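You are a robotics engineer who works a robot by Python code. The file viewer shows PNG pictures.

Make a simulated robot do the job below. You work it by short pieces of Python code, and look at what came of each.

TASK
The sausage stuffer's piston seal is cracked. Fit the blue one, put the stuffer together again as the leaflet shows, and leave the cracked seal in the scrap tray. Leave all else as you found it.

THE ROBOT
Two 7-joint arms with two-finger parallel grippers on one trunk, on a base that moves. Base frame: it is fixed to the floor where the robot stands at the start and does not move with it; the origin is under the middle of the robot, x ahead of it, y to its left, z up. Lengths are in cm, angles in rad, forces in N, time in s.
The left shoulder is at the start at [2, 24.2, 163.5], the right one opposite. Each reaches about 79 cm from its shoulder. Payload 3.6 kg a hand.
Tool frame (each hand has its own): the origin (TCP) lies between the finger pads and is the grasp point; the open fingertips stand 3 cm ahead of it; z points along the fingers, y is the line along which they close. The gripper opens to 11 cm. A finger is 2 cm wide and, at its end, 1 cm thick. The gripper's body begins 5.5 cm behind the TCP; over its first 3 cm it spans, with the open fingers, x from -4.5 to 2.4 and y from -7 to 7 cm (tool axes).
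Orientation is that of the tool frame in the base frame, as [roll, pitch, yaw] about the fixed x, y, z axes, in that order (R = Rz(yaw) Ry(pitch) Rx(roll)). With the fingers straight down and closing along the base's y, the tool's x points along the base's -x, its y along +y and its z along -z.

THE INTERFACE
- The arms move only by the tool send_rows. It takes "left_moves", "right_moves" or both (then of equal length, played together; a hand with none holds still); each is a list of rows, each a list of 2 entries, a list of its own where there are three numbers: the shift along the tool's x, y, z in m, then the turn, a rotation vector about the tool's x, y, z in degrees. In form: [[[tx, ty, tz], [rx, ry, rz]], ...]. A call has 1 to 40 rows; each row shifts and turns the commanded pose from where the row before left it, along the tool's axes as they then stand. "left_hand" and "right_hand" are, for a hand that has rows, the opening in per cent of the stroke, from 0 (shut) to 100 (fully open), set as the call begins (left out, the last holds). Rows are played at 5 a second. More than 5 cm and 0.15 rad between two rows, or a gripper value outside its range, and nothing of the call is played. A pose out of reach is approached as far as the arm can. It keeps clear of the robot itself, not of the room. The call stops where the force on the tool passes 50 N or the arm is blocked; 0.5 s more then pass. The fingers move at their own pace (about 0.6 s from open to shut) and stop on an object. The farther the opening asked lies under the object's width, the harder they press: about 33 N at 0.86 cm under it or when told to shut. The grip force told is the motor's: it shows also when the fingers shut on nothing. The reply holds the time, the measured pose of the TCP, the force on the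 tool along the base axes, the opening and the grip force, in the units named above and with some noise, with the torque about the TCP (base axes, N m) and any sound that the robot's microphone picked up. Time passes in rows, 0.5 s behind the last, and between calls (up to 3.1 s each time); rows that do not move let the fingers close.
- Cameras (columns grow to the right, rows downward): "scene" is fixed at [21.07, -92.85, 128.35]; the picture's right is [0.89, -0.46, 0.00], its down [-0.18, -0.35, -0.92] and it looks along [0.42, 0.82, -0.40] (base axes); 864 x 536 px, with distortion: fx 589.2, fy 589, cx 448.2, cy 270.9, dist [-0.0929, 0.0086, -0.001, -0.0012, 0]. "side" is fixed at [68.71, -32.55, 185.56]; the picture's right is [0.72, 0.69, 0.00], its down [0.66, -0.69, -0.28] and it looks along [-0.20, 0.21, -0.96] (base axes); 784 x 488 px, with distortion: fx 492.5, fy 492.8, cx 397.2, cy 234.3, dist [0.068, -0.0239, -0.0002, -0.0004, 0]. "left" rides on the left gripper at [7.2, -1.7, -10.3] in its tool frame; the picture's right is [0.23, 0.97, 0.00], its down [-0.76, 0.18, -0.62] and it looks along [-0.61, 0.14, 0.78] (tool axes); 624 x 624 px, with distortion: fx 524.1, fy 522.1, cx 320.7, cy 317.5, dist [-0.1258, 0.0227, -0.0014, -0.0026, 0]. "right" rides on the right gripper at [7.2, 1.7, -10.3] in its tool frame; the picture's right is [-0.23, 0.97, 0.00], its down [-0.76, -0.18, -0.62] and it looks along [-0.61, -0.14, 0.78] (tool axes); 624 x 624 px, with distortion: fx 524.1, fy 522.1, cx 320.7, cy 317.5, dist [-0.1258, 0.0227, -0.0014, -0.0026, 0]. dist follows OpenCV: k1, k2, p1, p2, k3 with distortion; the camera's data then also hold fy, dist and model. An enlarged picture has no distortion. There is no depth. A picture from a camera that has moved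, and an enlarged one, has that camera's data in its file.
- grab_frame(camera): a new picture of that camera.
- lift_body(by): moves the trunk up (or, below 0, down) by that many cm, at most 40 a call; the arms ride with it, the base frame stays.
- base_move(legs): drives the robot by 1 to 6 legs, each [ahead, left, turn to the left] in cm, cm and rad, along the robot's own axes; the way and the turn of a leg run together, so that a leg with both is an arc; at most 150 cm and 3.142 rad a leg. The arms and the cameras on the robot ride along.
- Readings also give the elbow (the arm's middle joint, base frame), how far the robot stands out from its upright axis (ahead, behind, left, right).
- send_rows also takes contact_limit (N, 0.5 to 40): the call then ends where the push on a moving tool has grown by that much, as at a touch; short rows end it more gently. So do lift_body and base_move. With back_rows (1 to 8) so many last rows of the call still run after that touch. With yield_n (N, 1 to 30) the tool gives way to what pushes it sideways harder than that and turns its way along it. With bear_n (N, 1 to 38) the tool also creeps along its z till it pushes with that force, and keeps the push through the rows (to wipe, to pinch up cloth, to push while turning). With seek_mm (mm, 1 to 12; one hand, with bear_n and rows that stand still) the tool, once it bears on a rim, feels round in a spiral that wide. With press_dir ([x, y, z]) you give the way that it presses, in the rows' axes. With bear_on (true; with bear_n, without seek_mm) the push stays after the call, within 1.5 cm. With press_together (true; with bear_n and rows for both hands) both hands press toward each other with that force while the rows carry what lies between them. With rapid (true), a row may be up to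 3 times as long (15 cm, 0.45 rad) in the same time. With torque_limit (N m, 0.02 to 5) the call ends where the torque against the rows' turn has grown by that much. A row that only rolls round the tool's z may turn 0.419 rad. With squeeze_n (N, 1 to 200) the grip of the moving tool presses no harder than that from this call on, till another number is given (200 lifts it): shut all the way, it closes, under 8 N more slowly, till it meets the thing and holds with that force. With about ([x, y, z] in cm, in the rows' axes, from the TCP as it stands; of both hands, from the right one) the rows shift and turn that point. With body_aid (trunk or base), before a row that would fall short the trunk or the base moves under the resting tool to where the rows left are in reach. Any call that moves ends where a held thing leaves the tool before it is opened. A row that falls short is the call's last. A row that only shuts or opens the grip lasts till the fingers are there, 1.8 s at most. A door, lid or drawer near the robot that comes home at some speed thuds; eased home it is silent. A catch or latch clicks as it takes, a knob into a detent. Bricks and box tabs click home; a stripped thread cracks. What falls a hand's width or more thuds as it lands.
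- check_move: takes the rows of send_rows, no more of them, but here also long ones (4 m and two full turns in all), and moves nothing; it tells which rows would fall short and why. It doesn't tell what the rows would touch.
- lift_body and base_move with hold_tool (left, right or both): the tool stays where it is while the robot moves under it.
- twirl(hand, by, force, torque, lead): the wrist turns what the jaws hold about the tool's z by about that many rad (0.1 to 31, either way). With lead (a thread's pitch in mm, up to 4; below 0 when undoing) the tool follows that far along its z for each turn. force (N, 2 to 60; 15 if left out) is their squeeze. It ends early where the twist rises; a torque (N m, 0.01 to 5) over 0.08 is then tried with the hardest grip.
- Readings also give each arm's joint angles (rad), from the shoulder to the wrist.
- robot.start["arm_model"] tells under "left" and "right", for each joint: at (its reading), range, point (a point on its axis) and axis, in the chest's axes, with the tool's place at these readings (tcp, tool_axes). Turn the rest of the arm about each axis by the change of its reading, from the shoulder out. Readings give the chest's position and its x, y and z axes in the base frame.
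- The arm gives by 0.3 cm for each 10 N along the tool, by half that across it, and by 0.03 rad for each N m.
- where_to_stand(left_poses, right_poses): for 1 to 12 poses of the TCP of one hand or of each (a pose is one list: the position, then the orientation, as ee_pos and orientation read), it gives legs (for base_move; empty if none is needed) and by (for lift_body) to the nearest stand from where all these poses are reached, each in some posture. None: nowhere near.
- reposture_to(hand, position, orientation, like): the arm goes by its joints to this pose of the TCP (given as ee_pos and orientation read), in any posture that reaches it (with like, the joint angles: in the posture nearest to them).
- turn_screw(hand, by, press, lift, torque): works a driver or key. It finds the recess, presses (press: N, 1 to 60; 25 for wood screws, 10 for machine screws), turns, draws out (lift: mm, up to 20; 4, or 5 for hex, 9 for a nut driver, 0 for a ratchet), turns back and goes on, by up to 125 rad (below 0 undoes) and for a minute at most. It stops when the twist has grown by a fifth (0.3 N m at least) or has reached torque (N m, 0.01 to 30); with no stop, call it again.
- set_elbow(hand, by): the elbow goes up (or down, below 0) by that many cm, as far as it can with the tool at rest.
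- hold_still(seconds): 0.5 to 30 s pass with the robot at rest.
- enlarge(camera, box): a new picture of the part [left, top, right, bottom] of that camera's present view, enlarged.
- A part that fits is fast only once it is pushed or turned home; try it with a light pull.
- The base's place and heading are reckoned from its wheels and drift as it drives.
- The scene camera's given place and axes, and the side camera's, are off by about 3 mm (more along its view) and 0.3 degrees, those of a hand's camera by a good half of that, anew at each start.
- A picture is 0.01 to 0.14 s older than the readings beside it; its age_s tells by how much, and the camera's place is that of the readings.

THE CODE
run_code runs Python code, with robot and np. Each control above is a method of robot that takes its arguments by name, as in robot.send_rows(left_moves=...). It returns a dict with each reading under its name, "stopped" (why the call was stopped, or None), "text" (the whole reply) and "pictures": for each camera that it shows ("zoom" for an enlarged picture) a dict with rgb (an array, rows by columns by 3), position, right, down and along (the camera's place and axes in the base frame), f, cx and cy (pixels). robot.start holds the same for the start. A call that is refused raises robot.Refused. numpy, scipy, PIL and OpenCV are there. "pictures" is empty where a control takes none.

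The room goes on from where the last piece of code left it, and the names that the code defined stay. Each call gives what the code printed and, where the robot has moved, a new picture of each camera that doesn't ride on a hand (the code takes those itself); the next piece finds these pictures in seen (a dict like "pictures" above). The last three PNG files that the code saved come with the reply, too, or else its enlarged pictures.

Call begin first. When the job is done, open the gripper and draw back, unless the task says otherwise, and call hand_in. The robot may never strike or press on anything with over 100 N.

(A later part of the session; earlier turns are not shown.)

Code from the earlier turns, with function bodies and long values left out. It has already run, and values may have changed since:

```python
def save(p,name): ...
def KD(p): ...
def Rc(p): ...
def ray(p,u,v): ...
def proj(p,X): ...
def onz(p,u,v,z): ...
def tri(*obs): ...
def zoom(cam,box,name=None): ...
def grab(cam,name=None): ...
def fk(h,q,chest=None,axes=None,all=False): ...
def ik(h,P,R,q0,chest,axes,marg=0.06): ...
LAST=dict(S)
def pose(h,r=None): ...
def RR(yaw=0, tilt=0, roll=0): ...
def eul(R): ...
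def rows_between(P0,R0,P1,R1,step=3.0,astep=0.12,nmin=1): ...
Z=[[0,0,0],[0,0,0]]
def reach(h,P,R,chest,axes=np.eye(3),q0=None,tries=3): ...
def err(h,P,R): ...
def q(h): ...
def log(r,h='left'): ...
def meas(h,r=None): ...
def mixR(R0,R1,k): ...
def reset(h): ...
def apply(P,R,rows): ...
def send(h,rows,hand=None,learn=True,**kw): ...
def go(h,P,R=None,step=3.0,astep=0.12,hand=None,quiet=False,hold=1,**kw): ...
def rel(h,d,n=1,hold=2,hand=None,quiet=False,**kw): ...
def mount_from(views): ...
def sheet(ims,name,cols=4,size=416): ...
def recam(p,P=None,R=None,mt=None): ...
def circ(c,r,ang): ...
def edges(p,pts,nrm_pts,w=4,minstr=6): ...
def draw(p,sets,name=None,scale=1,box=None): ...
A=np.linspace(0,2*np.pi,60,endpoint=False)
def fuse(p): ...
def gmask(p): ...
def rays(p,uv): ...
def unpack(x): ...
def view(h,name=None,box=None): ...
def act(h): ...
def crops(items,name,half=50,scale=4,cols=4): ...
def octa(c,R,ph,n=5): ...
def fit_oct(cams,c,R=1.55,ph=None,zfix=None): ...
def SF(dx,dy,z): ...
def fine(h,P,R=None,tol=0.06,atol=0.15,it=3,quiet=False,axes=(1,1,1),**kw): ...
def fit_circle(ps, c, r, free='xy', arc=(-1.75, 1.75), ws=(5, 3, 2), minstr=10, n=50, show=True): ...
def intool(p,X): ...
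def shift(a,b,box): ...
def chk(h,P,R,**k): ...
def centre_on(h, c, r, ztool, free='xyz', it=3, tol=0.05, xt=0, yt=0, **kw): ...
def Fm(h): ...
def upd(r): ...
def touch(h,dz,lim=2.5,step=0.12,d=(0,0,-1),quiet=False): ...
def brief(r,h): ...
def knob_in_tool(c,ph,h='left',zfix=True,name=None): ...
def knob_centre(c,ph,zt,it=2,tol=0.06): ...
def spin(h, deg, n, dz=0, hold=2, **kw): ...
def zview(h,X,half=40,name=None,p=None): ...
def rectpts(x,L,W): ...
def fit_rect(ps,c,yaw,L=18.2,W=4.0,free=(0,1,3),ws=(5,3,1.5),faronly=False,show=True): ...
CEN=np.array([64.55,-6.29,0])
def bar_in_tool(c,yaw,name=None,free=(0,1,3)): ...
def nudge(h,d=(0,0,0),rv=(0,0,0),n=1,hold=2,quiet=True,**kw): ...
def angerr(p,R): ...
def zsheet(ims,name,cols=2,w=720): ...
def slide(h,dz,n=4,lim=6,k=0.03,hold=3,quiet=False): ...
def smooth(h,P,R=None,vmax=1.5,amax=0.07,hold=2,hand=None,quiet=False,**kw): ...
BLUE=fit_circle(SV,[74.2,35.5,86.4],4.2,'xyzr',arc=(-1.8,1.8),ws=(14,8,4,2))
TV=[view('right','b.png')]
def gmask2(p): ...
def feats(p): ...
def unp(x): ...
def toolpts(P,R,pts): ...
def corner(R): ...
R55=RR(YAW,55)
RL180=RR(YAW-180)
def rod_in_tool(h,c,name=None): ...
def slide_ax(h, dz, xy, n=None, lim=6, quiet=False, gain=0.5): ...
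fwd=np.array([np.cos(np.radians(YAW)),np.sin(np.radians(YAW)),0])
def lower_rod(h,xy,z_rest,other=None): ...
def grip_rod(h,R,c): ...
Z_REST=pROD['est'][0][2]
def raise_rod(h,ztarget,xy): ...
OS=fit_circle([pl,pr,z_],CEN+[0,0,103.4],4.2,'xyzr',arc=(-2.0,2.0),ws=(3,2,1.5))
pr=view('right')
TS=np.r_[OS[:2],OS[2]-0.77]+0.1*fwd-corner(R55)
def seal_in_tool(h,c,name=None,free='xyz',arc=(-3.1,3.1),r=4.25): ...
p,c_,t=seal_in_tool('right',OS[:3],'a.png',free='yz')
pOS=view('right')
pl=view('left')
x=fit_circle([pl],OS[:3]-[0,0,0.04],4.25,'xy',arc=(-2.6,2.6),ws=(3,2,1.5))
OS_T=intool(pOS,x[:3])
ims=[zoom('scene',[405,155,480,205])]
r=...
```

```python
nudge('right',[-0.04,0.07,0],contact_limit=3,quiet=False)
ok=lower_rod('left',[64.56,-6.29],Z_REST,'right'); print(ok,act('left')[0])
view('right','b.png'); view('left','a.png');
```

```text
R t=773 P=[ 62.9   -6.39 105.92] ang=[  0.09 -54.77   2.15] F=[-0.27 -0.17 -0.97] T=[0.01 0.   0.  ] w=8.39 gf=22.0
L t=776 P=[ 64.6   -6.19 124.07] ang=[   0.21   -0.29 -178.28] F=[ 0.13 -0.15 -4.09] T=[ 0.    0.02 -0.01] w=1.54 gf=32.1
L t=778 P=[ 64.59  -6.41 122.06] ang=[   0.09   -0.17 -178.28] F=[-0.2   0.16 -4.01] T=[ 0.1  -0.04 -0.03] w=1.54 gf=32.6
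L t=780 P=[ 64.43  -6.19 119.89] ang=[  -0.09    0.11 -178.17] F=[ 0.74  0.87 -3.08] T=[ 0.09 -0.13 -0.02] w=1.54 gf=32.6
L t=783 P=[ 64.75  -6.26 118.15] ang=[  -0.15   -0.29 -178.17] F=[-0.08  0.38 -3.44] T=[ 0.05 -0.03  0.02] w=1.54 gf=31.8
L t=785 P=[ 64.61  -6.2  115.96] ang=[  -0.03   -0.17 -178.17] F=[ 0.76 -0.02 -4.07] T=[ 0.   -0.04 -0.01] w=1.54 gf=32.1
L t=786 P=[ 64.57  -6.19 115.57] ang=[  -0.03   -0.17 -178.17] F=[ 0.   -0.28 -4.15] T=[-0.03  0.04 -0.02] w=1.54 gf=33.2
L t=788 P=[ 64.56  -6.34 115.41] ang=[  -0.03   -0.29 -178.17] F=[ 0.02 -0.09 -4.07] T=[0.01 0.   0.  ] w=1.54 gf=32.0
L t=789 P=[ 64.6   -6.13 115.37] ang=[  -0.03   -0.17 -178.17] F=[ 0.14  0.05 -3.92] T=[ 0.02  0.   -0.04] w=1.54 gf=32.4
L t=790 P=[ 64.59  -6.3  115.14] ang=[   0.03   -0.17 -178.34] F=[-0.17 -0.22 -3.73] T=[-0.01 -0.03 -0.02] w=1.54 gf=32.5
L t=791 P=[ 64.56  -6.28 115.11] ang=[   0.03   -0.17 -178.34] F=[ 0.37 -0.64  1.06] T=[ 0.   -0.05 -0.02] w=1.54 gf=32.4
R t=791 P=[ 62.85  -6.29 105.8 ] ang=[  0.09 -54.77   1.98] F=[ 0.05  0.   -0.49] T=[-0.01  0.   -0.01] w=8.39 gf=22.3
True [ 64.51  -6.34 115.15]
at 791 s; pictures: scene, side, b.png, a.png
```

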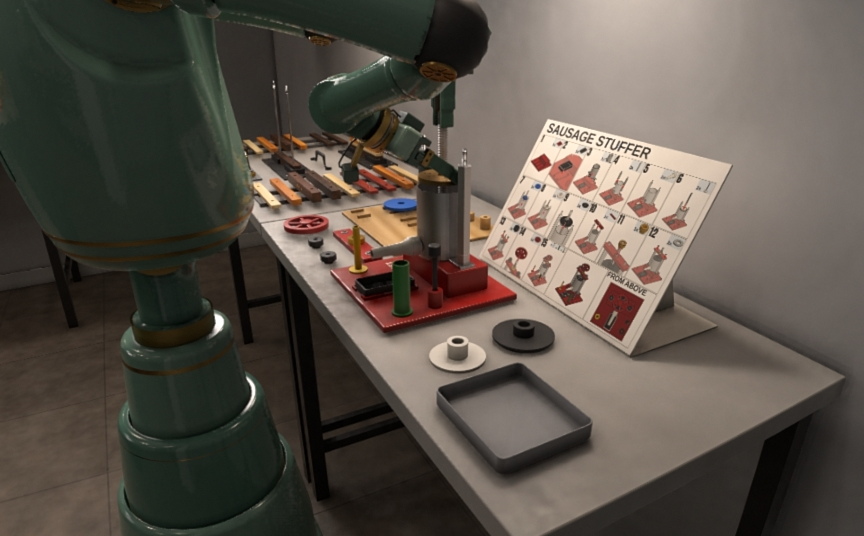

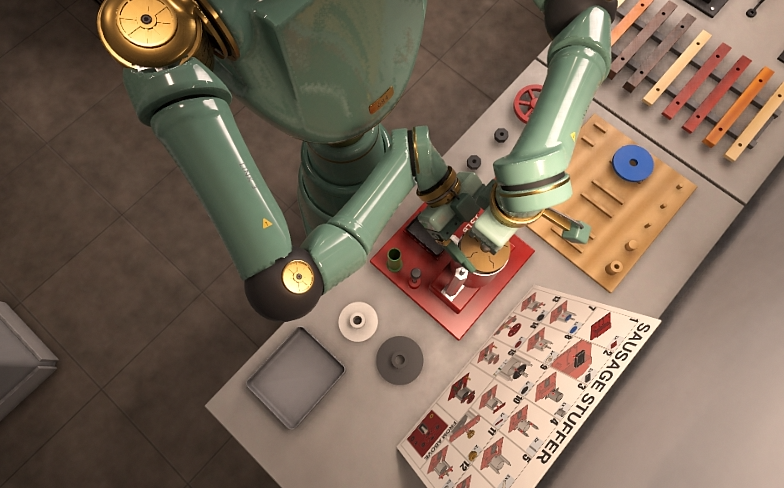

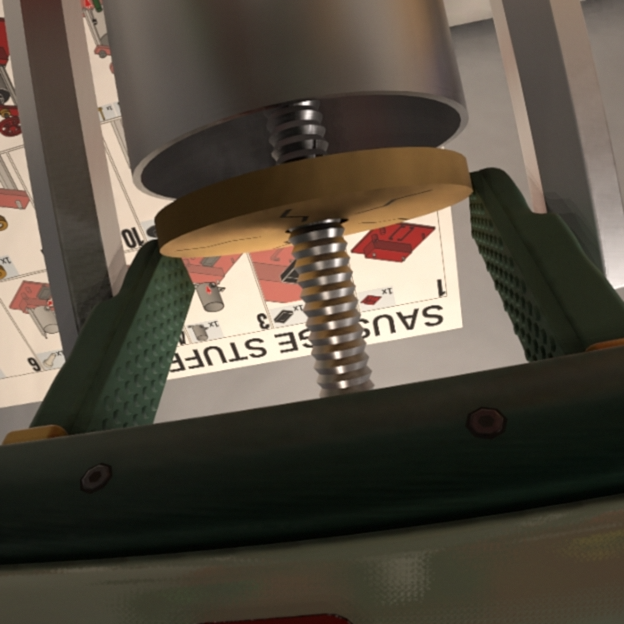

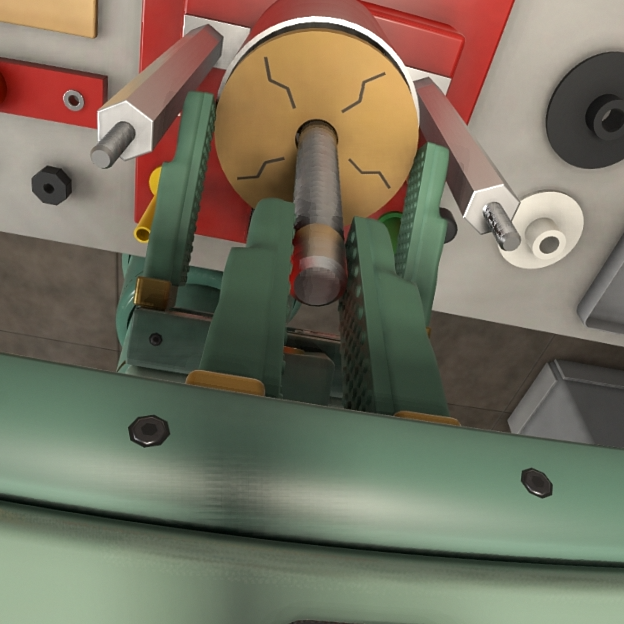

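```python
r=send('left',[Z]*4,hand=28); brief(r,'left')
rel('left',[0,0,5.5],n=4)
go('left',[64,20,122],RL180,step=3); brief(LAST,'right')
OSXY=np.array([62.83,-6.35])
ims=[]
for dz in (2,2,2,2,2,2,1.4):
    r=slide_ax('right',dz,OSXY,lim=3); p=view('right')
    ims.append(zoom('scene',[385,85,505,205]))
    if r['stopped']: break
zsheet([ims[-2],ims[-1]],'a.png'); save(p,'b.png'); q('right'); print(p['est'][0])
tv=TV[0]; print([onz(tv,*uv,86.4) for uv in [(153,18),(243,230),(482,175)]])
```

```text
L t=793 P=[ 64.54  -6.29 115.13] ang=[   0.03   -0.23 -178.22] F=[-0.12  0.04 -0.56] T=[ 0.05 -0.02  0.02] w=3.06 gf=0.1
L t=794 P=[ 64.47  -6.26 120.58] ang=[   0.03   -0.23 -178.22] F=[ 0.21 -0.29  0.67] T=[-0.02 -0.04  0.02] w=3.06 gf=0.0
L t=797 P=[ 63.79  19.87 122.03] ang=[   0.15   -0.17 -178.11] F=[ 0.3 -0.4 -1. ] T=[-0.03  0.03 -0.02] w=3.06 gf=0.1
R t=797 P=[ 62.87  -6.31 105.8 ] ang=[  0.15 -54.66   1.92] F=[ 0.6  0.4 -0.7] T=[ 0.02 -0.01  0.03] w=8.39 gf=21.7
R t=799 P=[ 62.73  -6.41 107.89] ang=[  0.09 -54.77   2.15] F=[ 0.34 -0.39 -0.5 ] T=[0.01 0.   0.02] w=8.39 gf=22.0
R t=802 P=[ 62.77  -6.31 109.95] ang=[  0.09 -54.77   2.15] F=[ 0.06 -0.34 -0.77] T=[0. 0. 0.] w=8.39 gf=22.4
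R t=804 P=[ 62.89  -6.41 112.17] ang=[  0.09 -54.77   2.15] F=[ 0.01  0.5  -0.62] T=[ 0.   -0.01  0.04] w=8.39 gf=21.6
R t=806 P=[ 62.79  -6.42 113.97] ang=[  0.09 -54.66   2.15] F=[-0.42  0.33 -0.64] T=[0.03 0.04 0.01] w=8.39 gf=22.3
R t=809 P=[ 63.    -6.47 115.85] ang=[  0.09 -54.77   2.15] F=[ 0.07  0.46 -0.69] T=[0.02 0.02 0.  ] w=8.39 gf=22.2
R t=811 P=[ 62.65  -6.35 118.  ] ang=[  0.09 -54.66   2.15] F=[ 0.06  0.07 -0.55] T=[ 0.    0.01 -0.03] w=8.39 gf=22.8
R t=813 P=[ 62.98  -6.24 119.39] ang=[  0.09 -54.77   2.15] F=[-0.06 -0.37 -0.79] T=[-0.04  0.01 -0.01] w=8.39 gf=22.4
right [ 1.57  0.45 -1.74  2.27  1.19 -2.07  2.5 ] elbow [51.72, -35.18, 134.29] chest [20.79, -0.14, 135.8] ["right joints allow a turn about the tool's z of: [1.745, -6.109]"]
[ 63.    -6.33 119.4 ]
[array([ 48.27, -52.67,  86.4 ]), array([ 60.52, -51.99,  86.4 ]), array([ 60.08, -37.68,  86.4 ])]
at 813 s; pictures: scene, side, a.png, b.png
```

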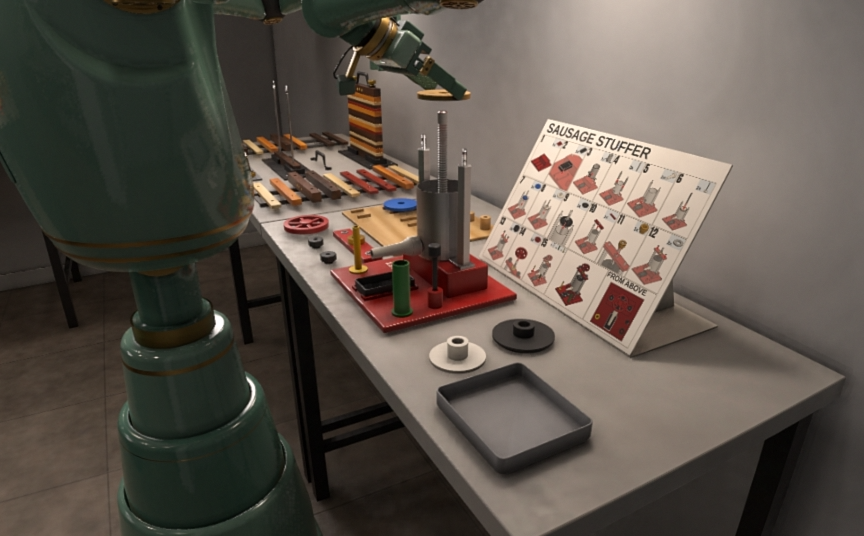

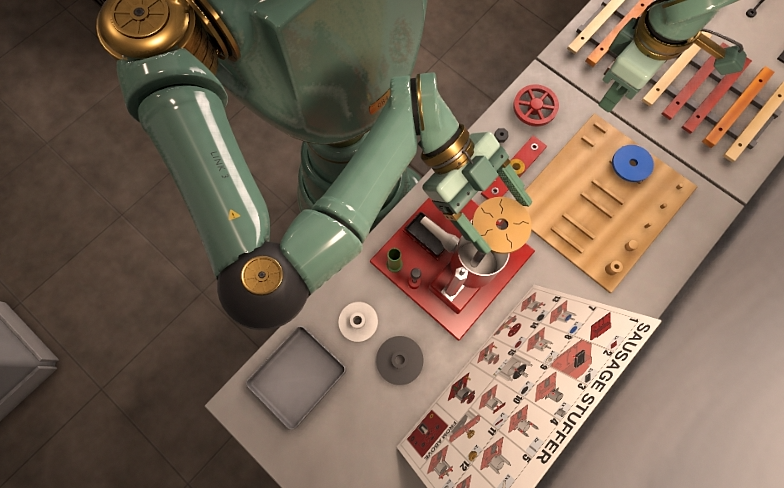

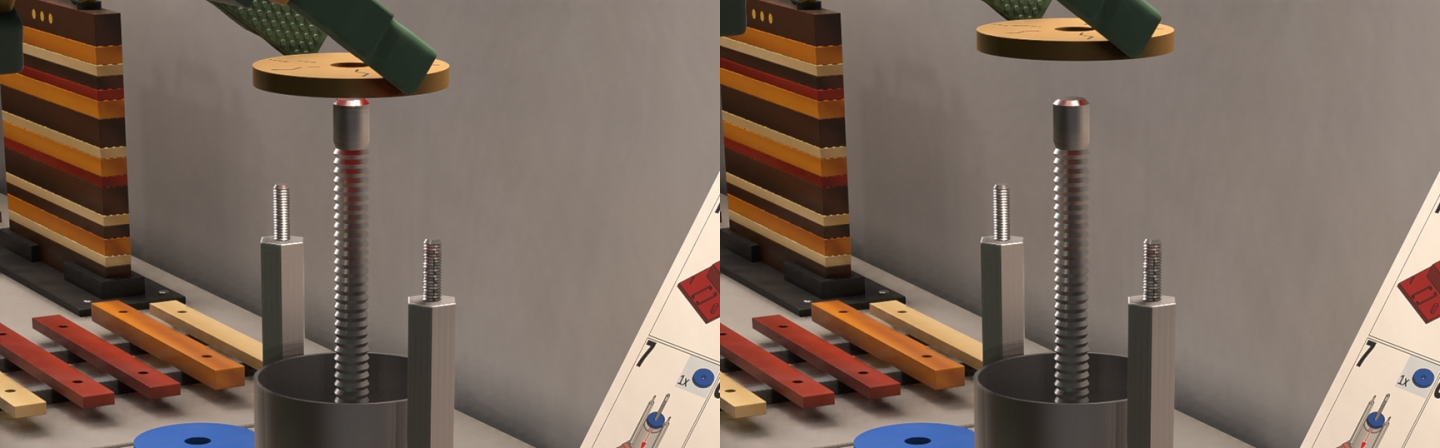

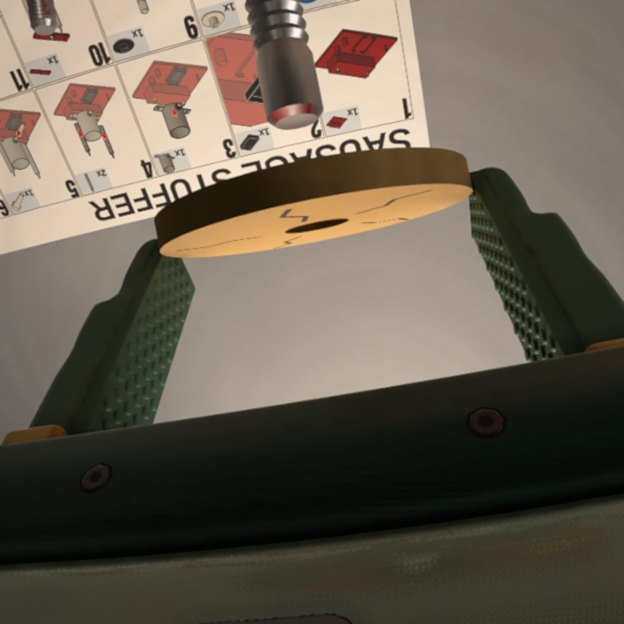

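```python
smooth('right',[66,-30,120],R55,vmax=2.5,quiet=True)
smooth('right',[62,-42,104],R55,vmax=2.5,quiet=True); q('right')
smooth('right',[52.9,-45.3,92],R55,vmax=2.0); q('right')
view('right','a.png'); zoom('side',[215,300,385,450],'b.png'); zoom('scene',[380,290,640,480],'c.png');
```

```text
right [ 1.2   1.47 -1.91  2.03 -0.09 -0.62  1.96] elbow [27.45, -54.94, 132.83] chest [20.85, -0.06, 135.85] ["right joints allow a turn about the tool's z of: [1.047, -5.061]"]
R t=823 P=[ 52.94 -45.19  91.82] ang=[  0.03 -54.72   2.15] F=[-0.49 -0.08 -0.33] T=[0.01 0.03 0.  ] w=8.39 gf=21.9
right [ 0.87  1.36 -2.05  1.78 -0.81 -0.83  2.75] elbow [28.11, -54.38, 129.03] chest [20.77, -0.19, 136.1] ["right joints allow a turn about the tool's z of: [0.175, -5.934]"]
at 823 s; pictures: scene, side, a.png, b.png, c.png
```

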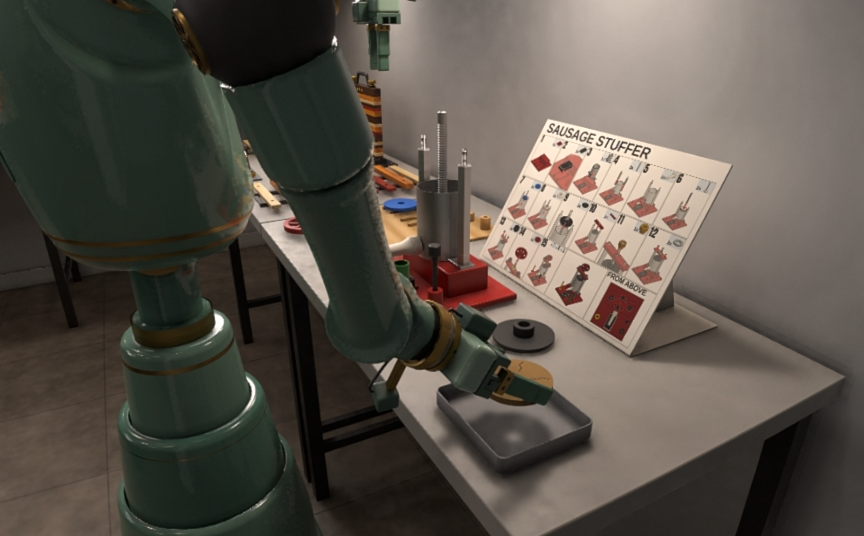

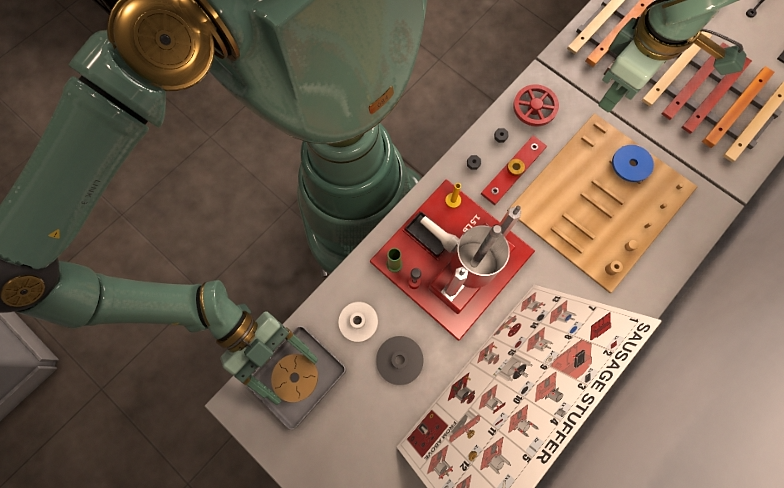

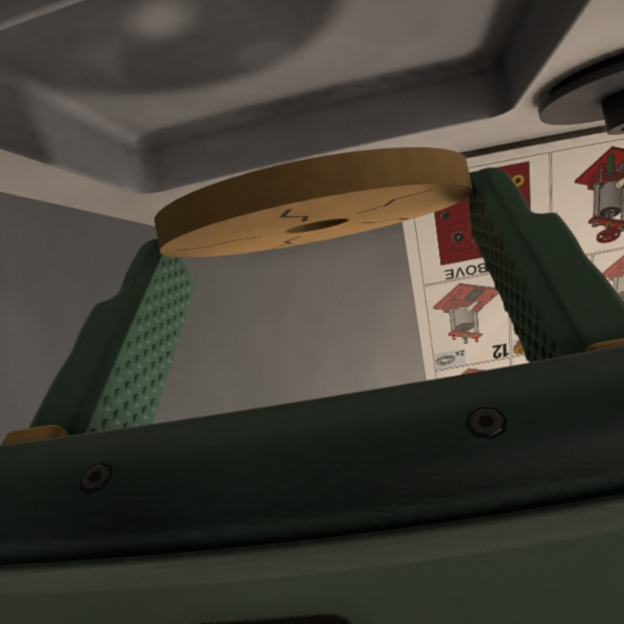

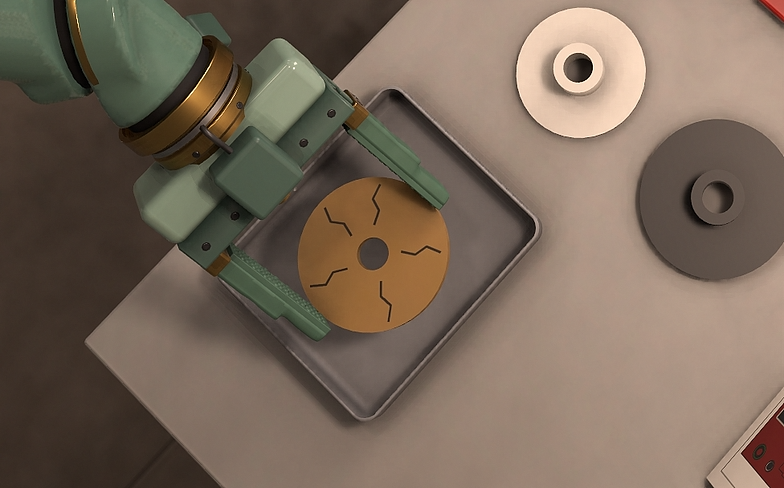

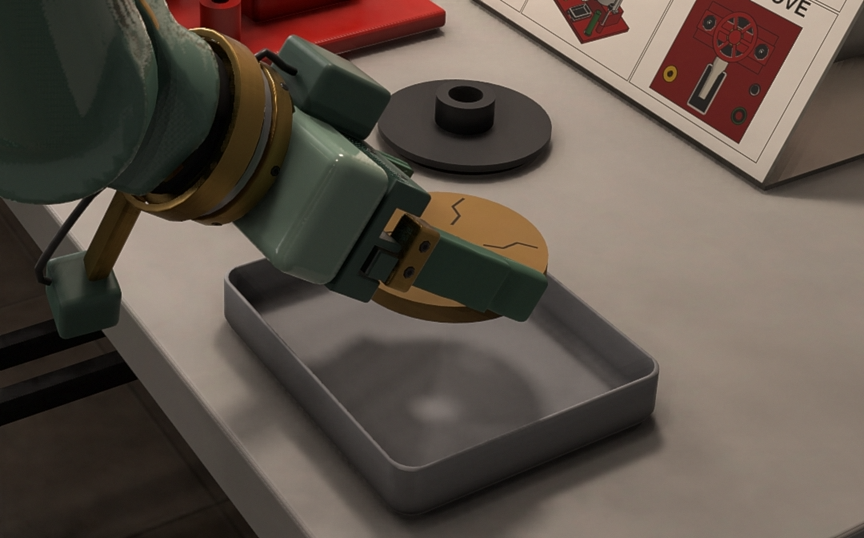

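```python
rel('right',[0,0,-3.6],n=6,contact_limit=2.5)
touch('right',2.0)
p=view('right'); print(p['est'][0]); zoom('scene',[380,290,640,480],'c.png'); q('right')
```

```text
R t=825 P=[ 52.83 -45.39  88.32] ang=[  0.03 -54.83   2.15] F=[ 0.15 -0.14 -0.08] T=[ 0.    0.02 -0.01] w=8.39 gf=22.2
R t=828 P=[ 53.04 -45.04  87.12] ang=[  0.15 -54.77   1.92] F=[-0.3 -0.5  0.4] T=[ 0.03 -0.07 -0.05] w=8.39 gf=22.0 STOP stopped in row 13 (right hand): the force on the tool changed by as much as
touch R t=828 P=[ 53.04 -45.04  87.12] ang=[  0.15 -54.77   1.92] F=[-0.23 -0.06 -0.04] T=[ 0.01 -0.05  0.01] w=8.39 gf=22.5
[ 52.98 -45.2   87.17]
right [ 0.76  1.22 -2.02  1.6  -0.85 -0.89  2.89] elbow [30.12, -52.87, 125.28] chest [20.77, -0.18, 136.1] []
at 828 s; pictures: scene, side, c.png
```

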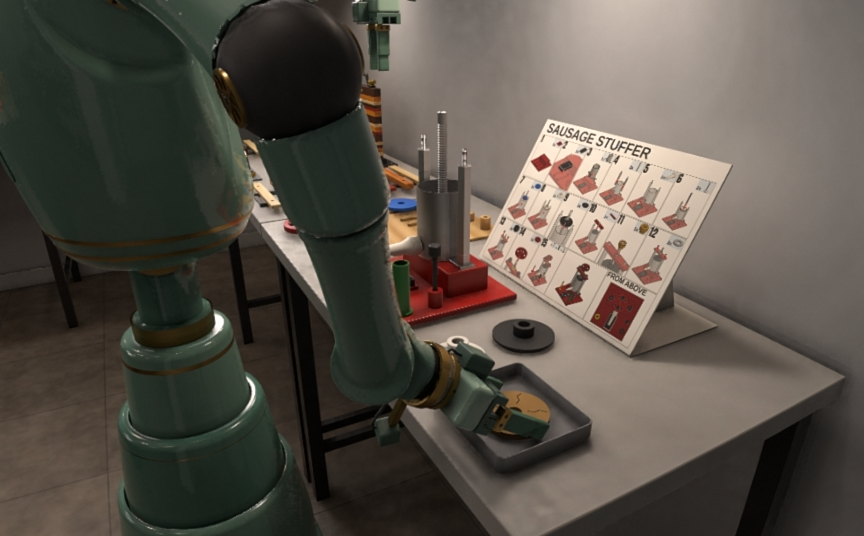

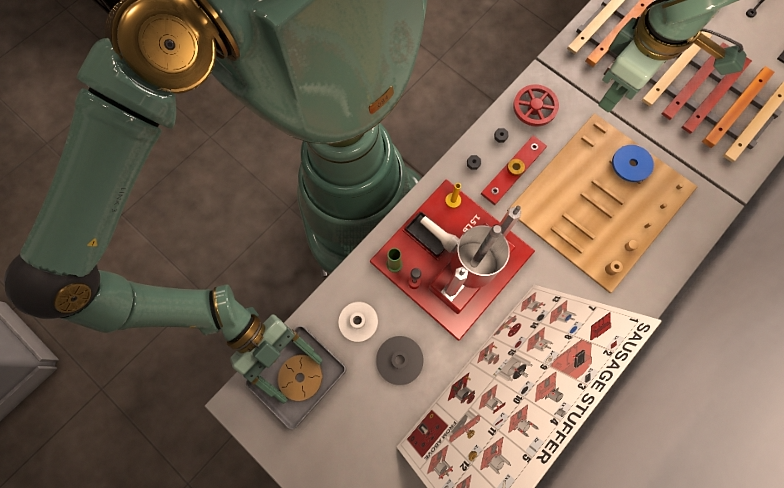

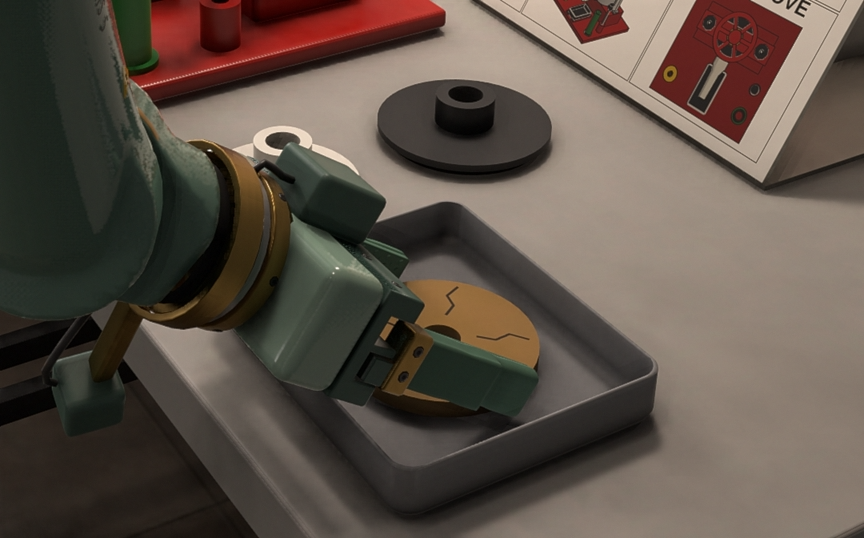

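```python
r=send('right',[Z]*4,hand=84); brief(r,'right')
rel('right',[0,0,6],n=5)
go('right',[60,-42,104],RR(0,30),step=3); q('right')
go('right',[58,-48,116],RR(0,0),step=3); q('right')
zoom('side',[215,300,385,450],'b.png');
```

```text
R t=830 P=[ 52.83 -45.3   87.11] ang=[  0.15 -54.77   1.92] F=[-0.14  0.06  0.03] T=[0.01 0.02 0.01] w=9.2 gf=0.0
R t=831 P=[ 52.81 -45.22  93.06] ang=[  0.15 -54.77   1.92] F=[ 0.23  0.51 -0.03] T=[ 0.   -0.01  0.01] w=9.2 gf=0.0
R t=833 P=[ 60.   -42.02 103.85] ang=[  0.15 -30.08   0.09] F=[ 0.2  0.3 -0.5] T=[ 0.    0.   -0.02] w=9.2 gf=0.0
right [ 1.35  1.46 -1.84  2.04  1.06 -0.85  1.14] elbow [28.06, -54.81, 133.55] chest [20.75, -0.2, 136.09] ["right joints allow a turn about the tool's z of: [1.745, -4.189]"]
R t=834 P=[ 57.54 -48.04 115.7 ] ang=[0.15 0.   0.09] F=[ 0.2 -0.2  0. ] T=[ 0.04 -0.04  0.05] w=9.2 gf=0.2
right [ 1.62  1.44 -1.64  1.78  2.14 -1.83  0.91] elbow [29.26, -54.55, 136.0] chest [20.66, -0.11, 136.49] ["right joints allow a turn about the tool's z of: [2.094, -3.84]"]
at 834 s; pictures: scene, side, b.png
```

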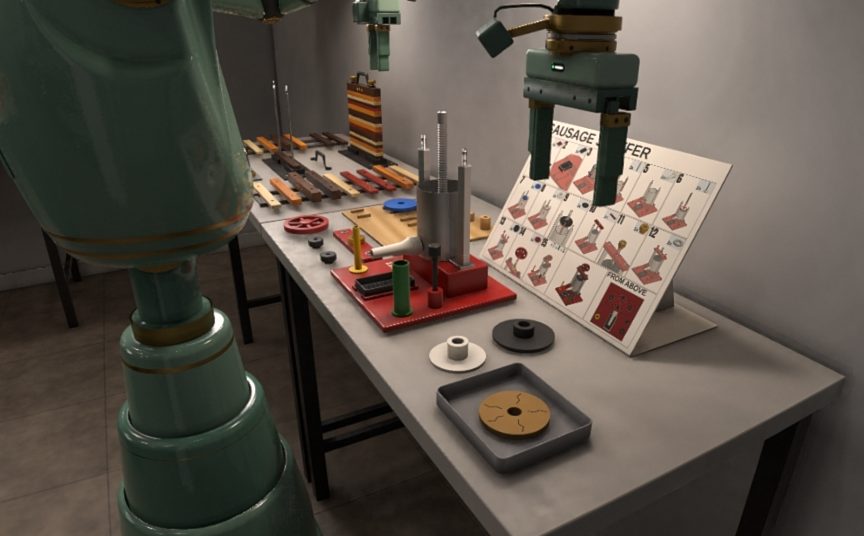

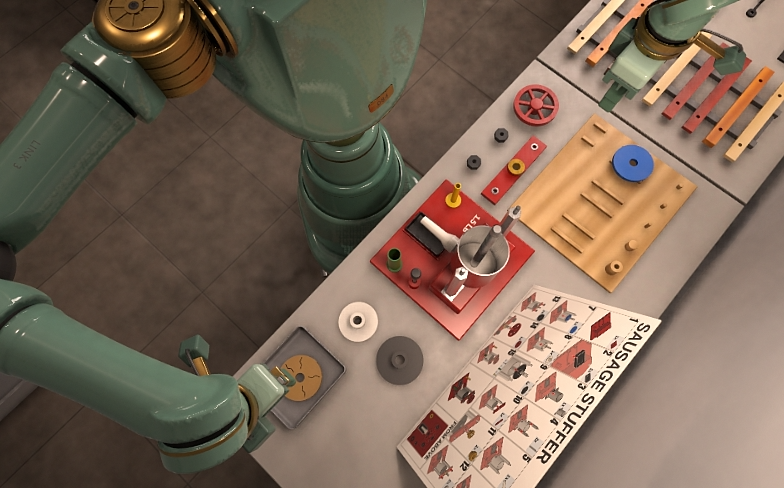

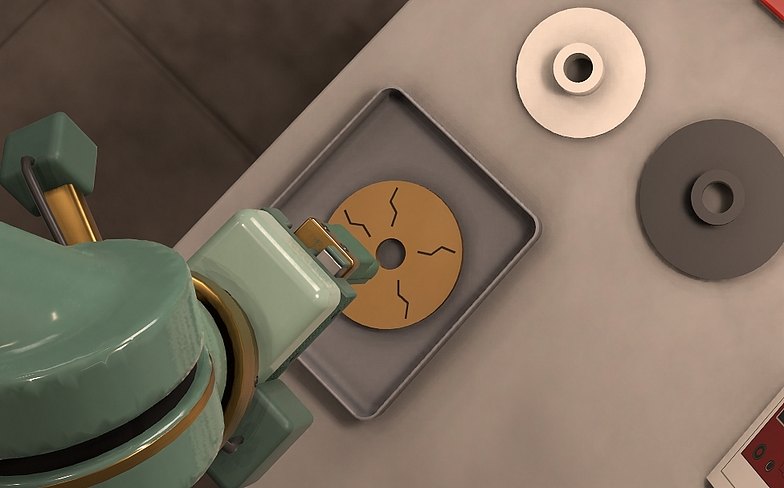

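```python
go('left',[64,26,116],RR(-60),step=3,astep=0.14,quiet=True)
go('left',[66,32,106],RR(0,25),step=3,astep=0.14,hand=88,quiet=True)
TB=np.r_[BLUE[:2],BLUE[2]-0.85]+0.1*fwd-corner(R55); print(TB)
go('left',TB+[0,0,8]-2*fwd,R55,step=2.5); q('left')
go('left',TB+[0,0,2.5],R55,step=1.5,contact_limit=4); q('left')
p,c_,t=seal_in_tool('left',BLUE[:3],'a.png',free='xyz'); print(angerr(p,R55))
zoom('scene',[290,130,450,250],'b.png');
```

```text
[72.48 35.92 88.07]
L t=841 P=[70.28 35.53 96.25] ang=[ -0.09 -54.55   1.87] F=[ 0.1  0.8 -0.4] T=[ 0.01 -0.02 -0.02] w=9.72 gf=0.0
left [ 0.73  1.06 -1.37  1.7   0.05 -0.76  1.8 ] elbow [34.84, 50.14, 122.34] chest [20.76, -0.05, 135.7] ["left joints allow a turn about the tool's z of: [5.585, -3.316]"]
L t=844 P=[72.26 35.76 90.44] ang=[ -0.21 -54.6    1.75] F=[-0.2  0.   0.7] T=[ 0.   -0.02 -0.04] w=9.72 gf=0.0
left [ 0.67  0.9  -1.33  1.41 -0.12 -0.61  1.84] elbow [36.25, 46.68, 118.45] chest [20.77, -0.06, 135.7] ["left joints allow a turn about the tool's z of: [5.76, -3.491]"]
  seal [74.21 35.97 86.31] tool [2.22 0.15 4.01] tcp [72.23 35.78 90.44]
[ 0.11 -0.42  0.4 ]
at 844 s; pictures: scene, side, a.png, b.png
```

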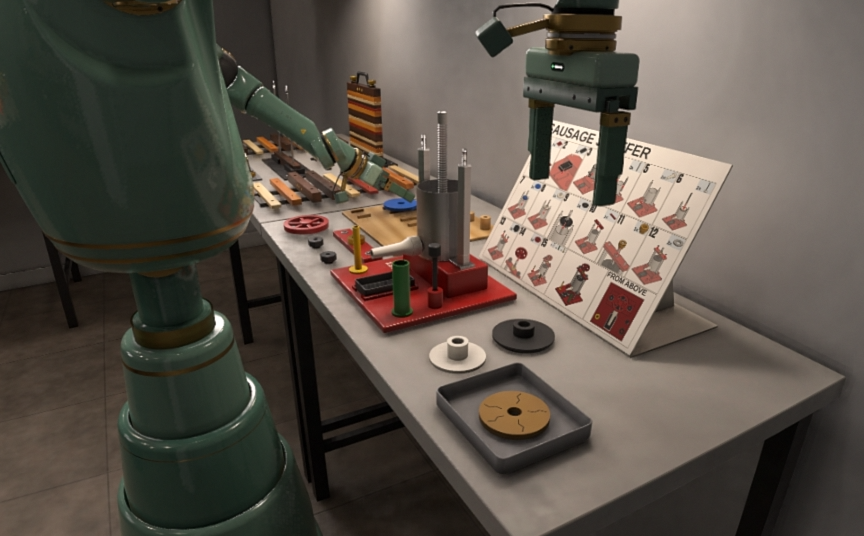

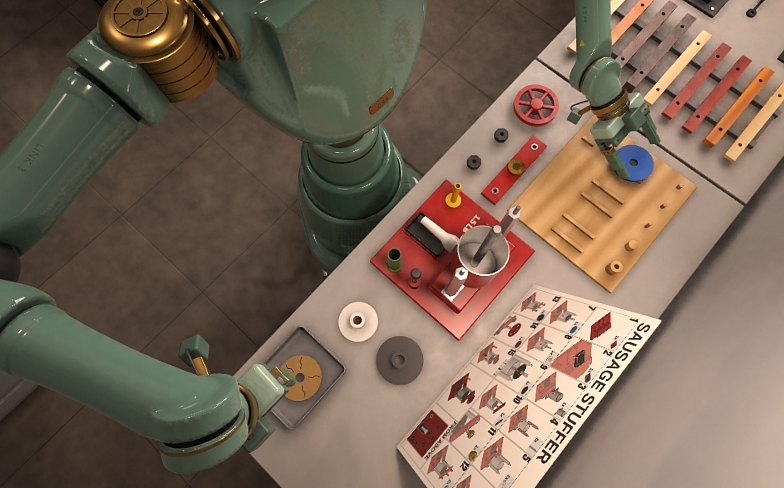

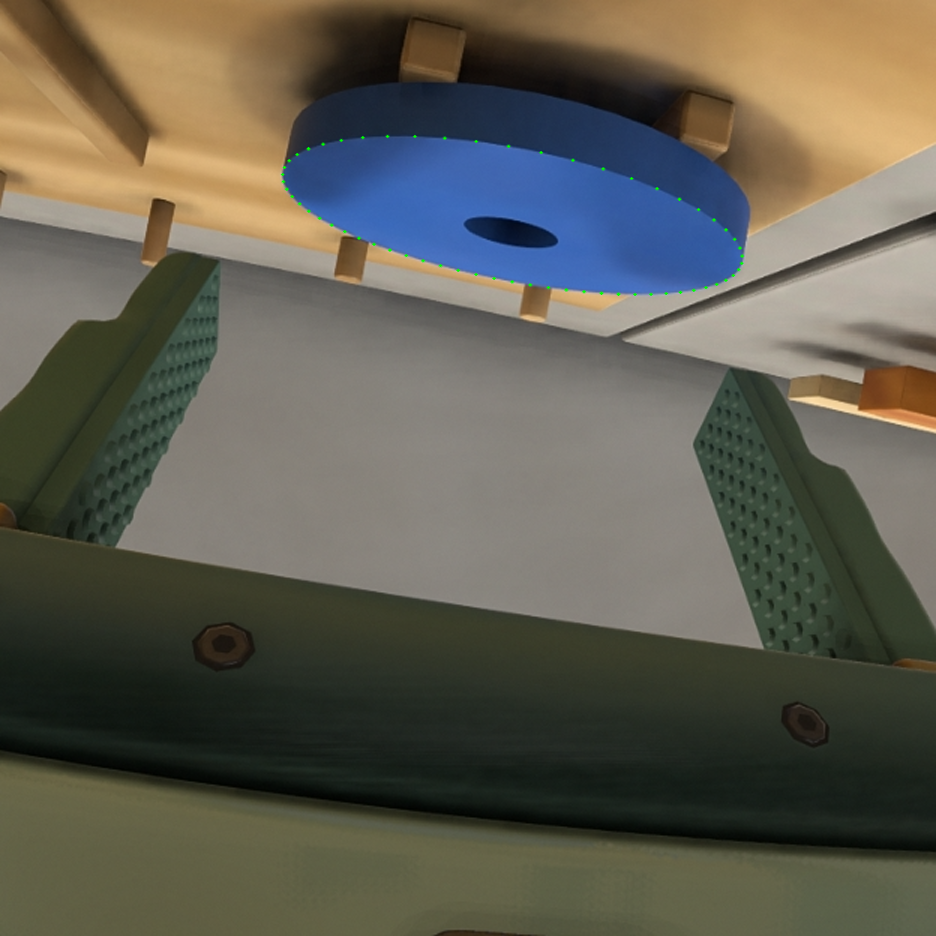

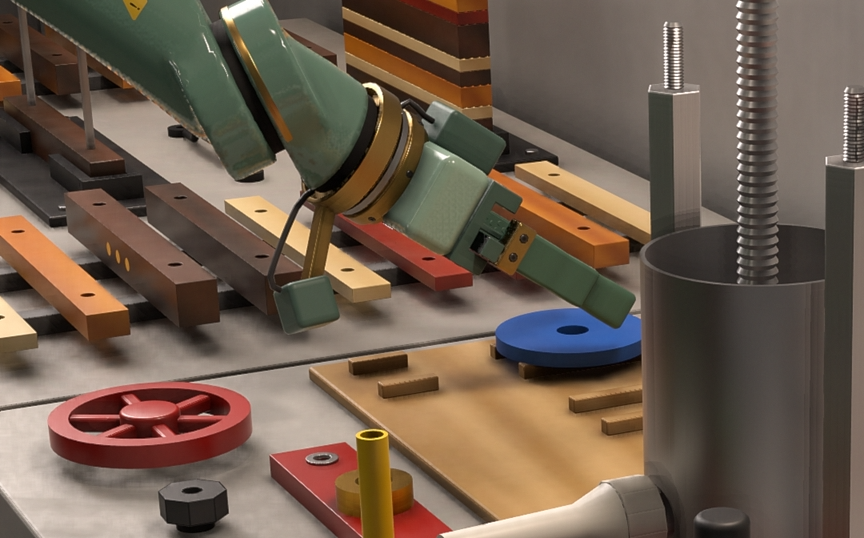

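```python
cz=(p['est'][0]+corner(p['est'][1]))-c_
nudge('left',np.array([0.1-cz[0],t[1],-0.55-cz[2]]),angerr(p,R55),n=5,contact_limit=3,quiet=False)
for k in range(4):
    p,c_,t=seal_in_tool('left',c_,free='xyz')
    cz=(p['est'][0]+corner(p['est'][1]))-c_; print('   corner rel seal top',cz,angerr(p,R55))
    e=np.array([0.1-cz[0],t[1],-0.84-cz[2]])
    if abs(e[2])<0.07 and abs(e[1])<0.12 and abs(e[0])<0.15 or k==3: break
    nudge('left',e*[0.7,0.7,0.85],n=2,contact_limit=3)
draw(p,[circ(c_,4.25,A)],'a.png',1.5); zoom('scene',[365,175,435,220],'b.png');
```

```text
L t=846 P=[72.61 35.92 88.52] ang=[  0.21 -55.29   1.98] F=[ 0.67  0.35 -0.14] T=[-0.01  0.   -0.02] w=9.72 gf=0.1
  seal [74.27 35.98 86.35] tool [ 0.77 -0.06  2.65] tcp [72.53 35.97 88.48]
   corner rel seal top [ 0.17  0.07 -0.5 ] [-0.15  0.22 -0.15]
  seal [74.27 35.97 86.33] tool [0.52 0.01 2.6 ] tcp [72.44 35.89 88.24]
   corner rel seal top [ 0.06 -0.01 -0.73] [-0.18  0.19 -0.17]
  seal [74.24 35.99 86.35] tool [0.5  0.04 2.45] tcp [72.51 35.88 88.16]
   corner rel seal top [ 0.18 -0.03 -0.83] [-0.17  0.24 -0.18]
at 848 s; pictures: scene, side, a.png, b.png
```

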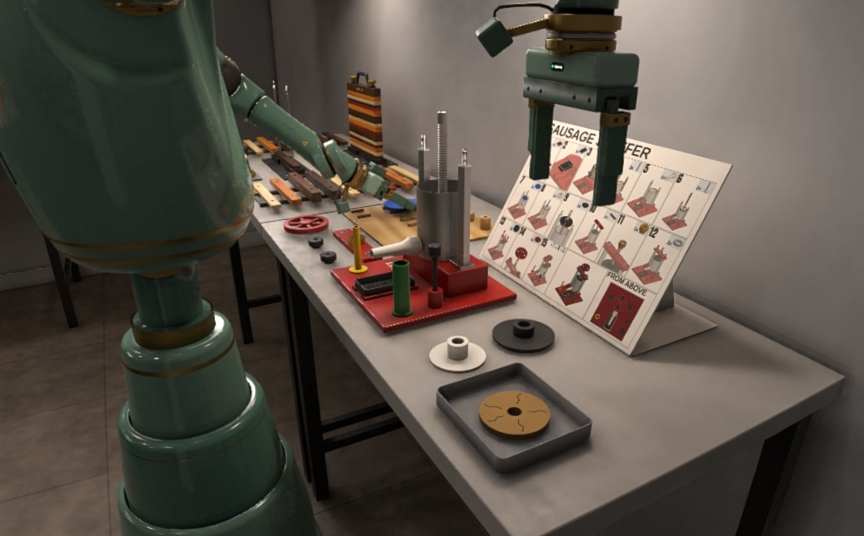

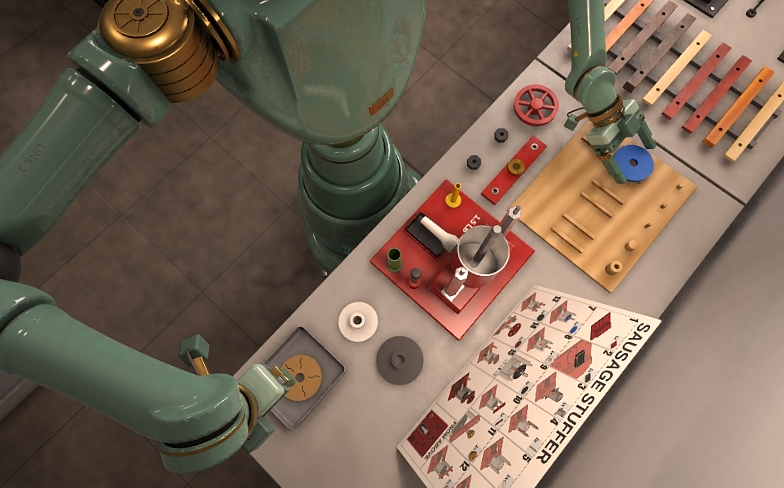

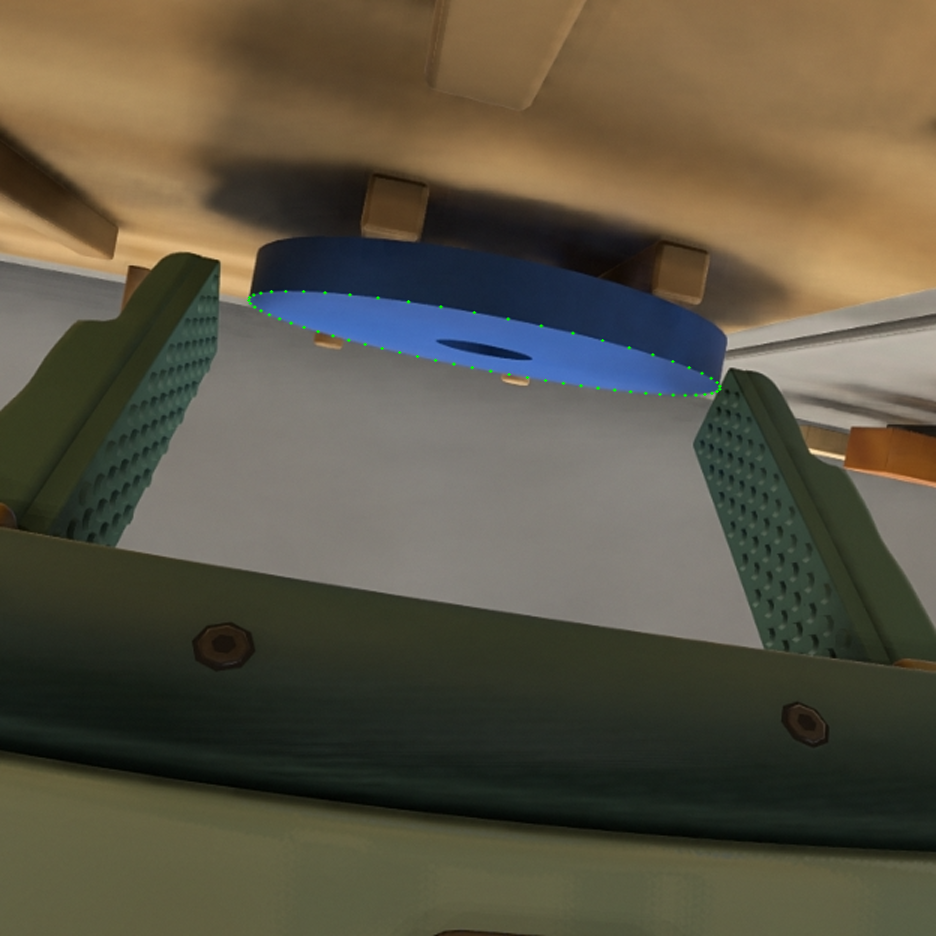

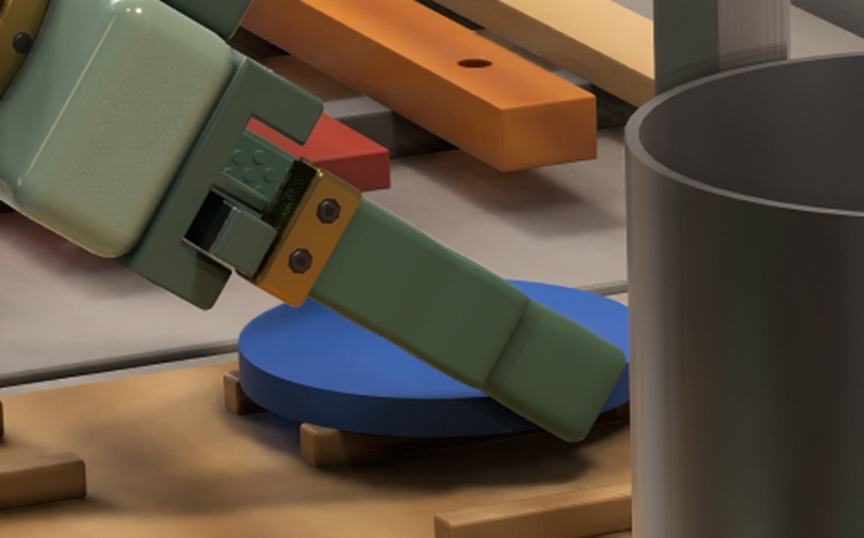

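```python
r=send('left',[Z]*8,hand=0,squeeze_n=10); brief(r,'left')
r=send('left',[Z]*5,hand=0,squeeze_n=25); brief(r,'left')
p,c,t=seal_in_tool('left',[74.24,35.99,86.35],'a.png')
```

```text
L t=850 P=[72.55 35.82 88.23] ang=[  0.15 -55.18   1.98] F=[-0.07 -0.03  0.83] T=[-0.03  0.    0.01] w=8.48 gf=8.2
L t=852 P=[72.55 35.82 88.23] ang=[  0.15 -55.18   1.98] F=[-0.45  0.6   1.49] T=[-0.01 -0.04 -0.01] w=8.41 gf=21.6
  seal [74.22 35.88 86.34] tool [ 0.51 -0.01  2.48] tcp [72.48 35.82 88.18]
at 852 s; pictures: scene, side, a.png
```

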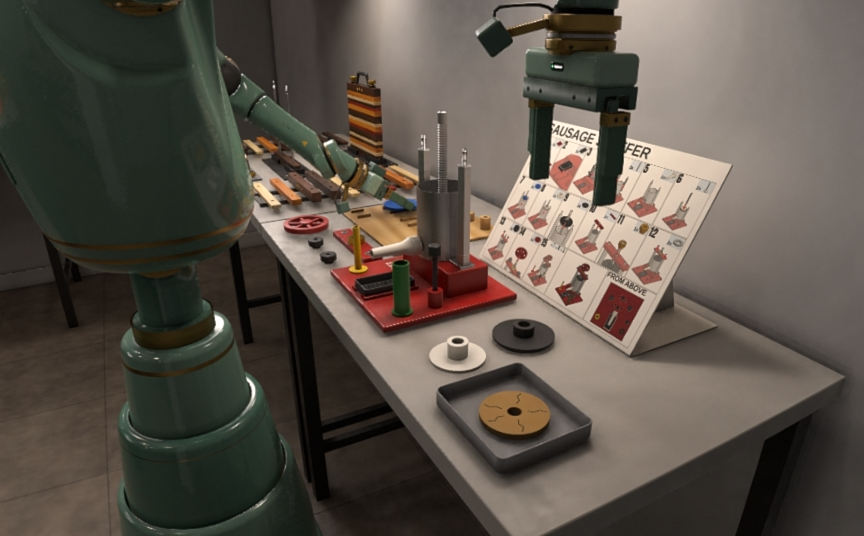

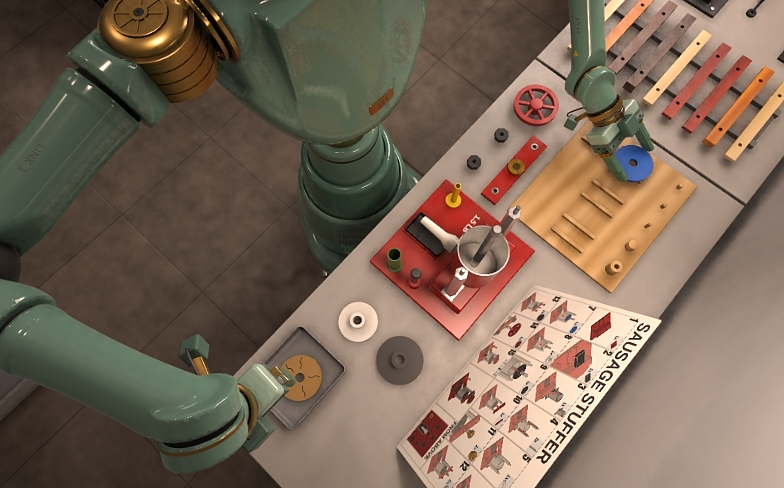

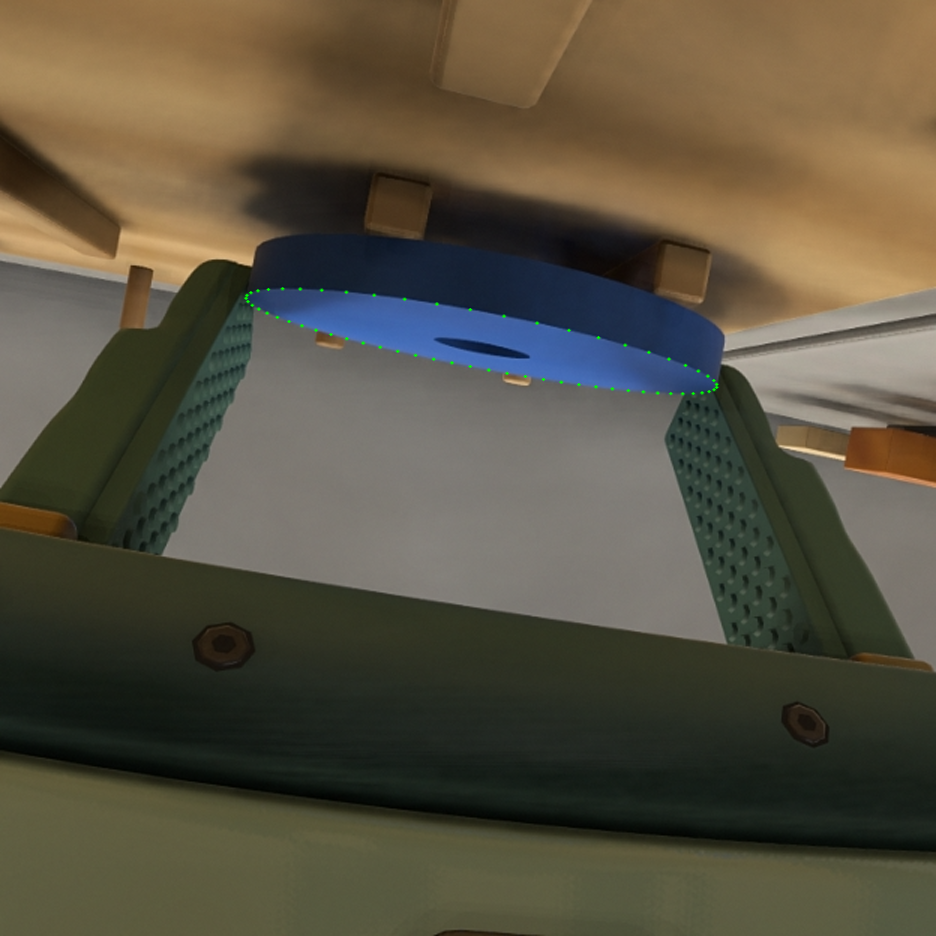

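```python
SEAL_T=t.copy()
r=rel('left',[0,0,1.0],n=4,contact_limit=8,learn=False)
r=rel('left',[0,0,4.0],n=6,contact_limit=8)
P,R=act('left')
p,c,t=seal_in_tool('left',P+R@SEAL_T,'a.png')
```

```text
L t=853 P=[72.62 35.99 89.15] ang=[  0.15 -55.18   1.98] F=[-0.38  0.18 -0.04] T=[-0.01  0.03 -0.03] w=8.41 gf=21.7
L t=855 P=[72.49 36.06 93.08] ang=[  0.26 -55.18   1.98] F=[ 0.37 -0.17 -0.57] T=[0.02 0.03 0.  ] w=8.41 gf=22.1
  seal [74.22 36.01 91.24] tool [ 0.5  -0.01  2.49] tcp [72.46 35.95 93.07]
at 855 s; pictures: scene, side, a.png
```

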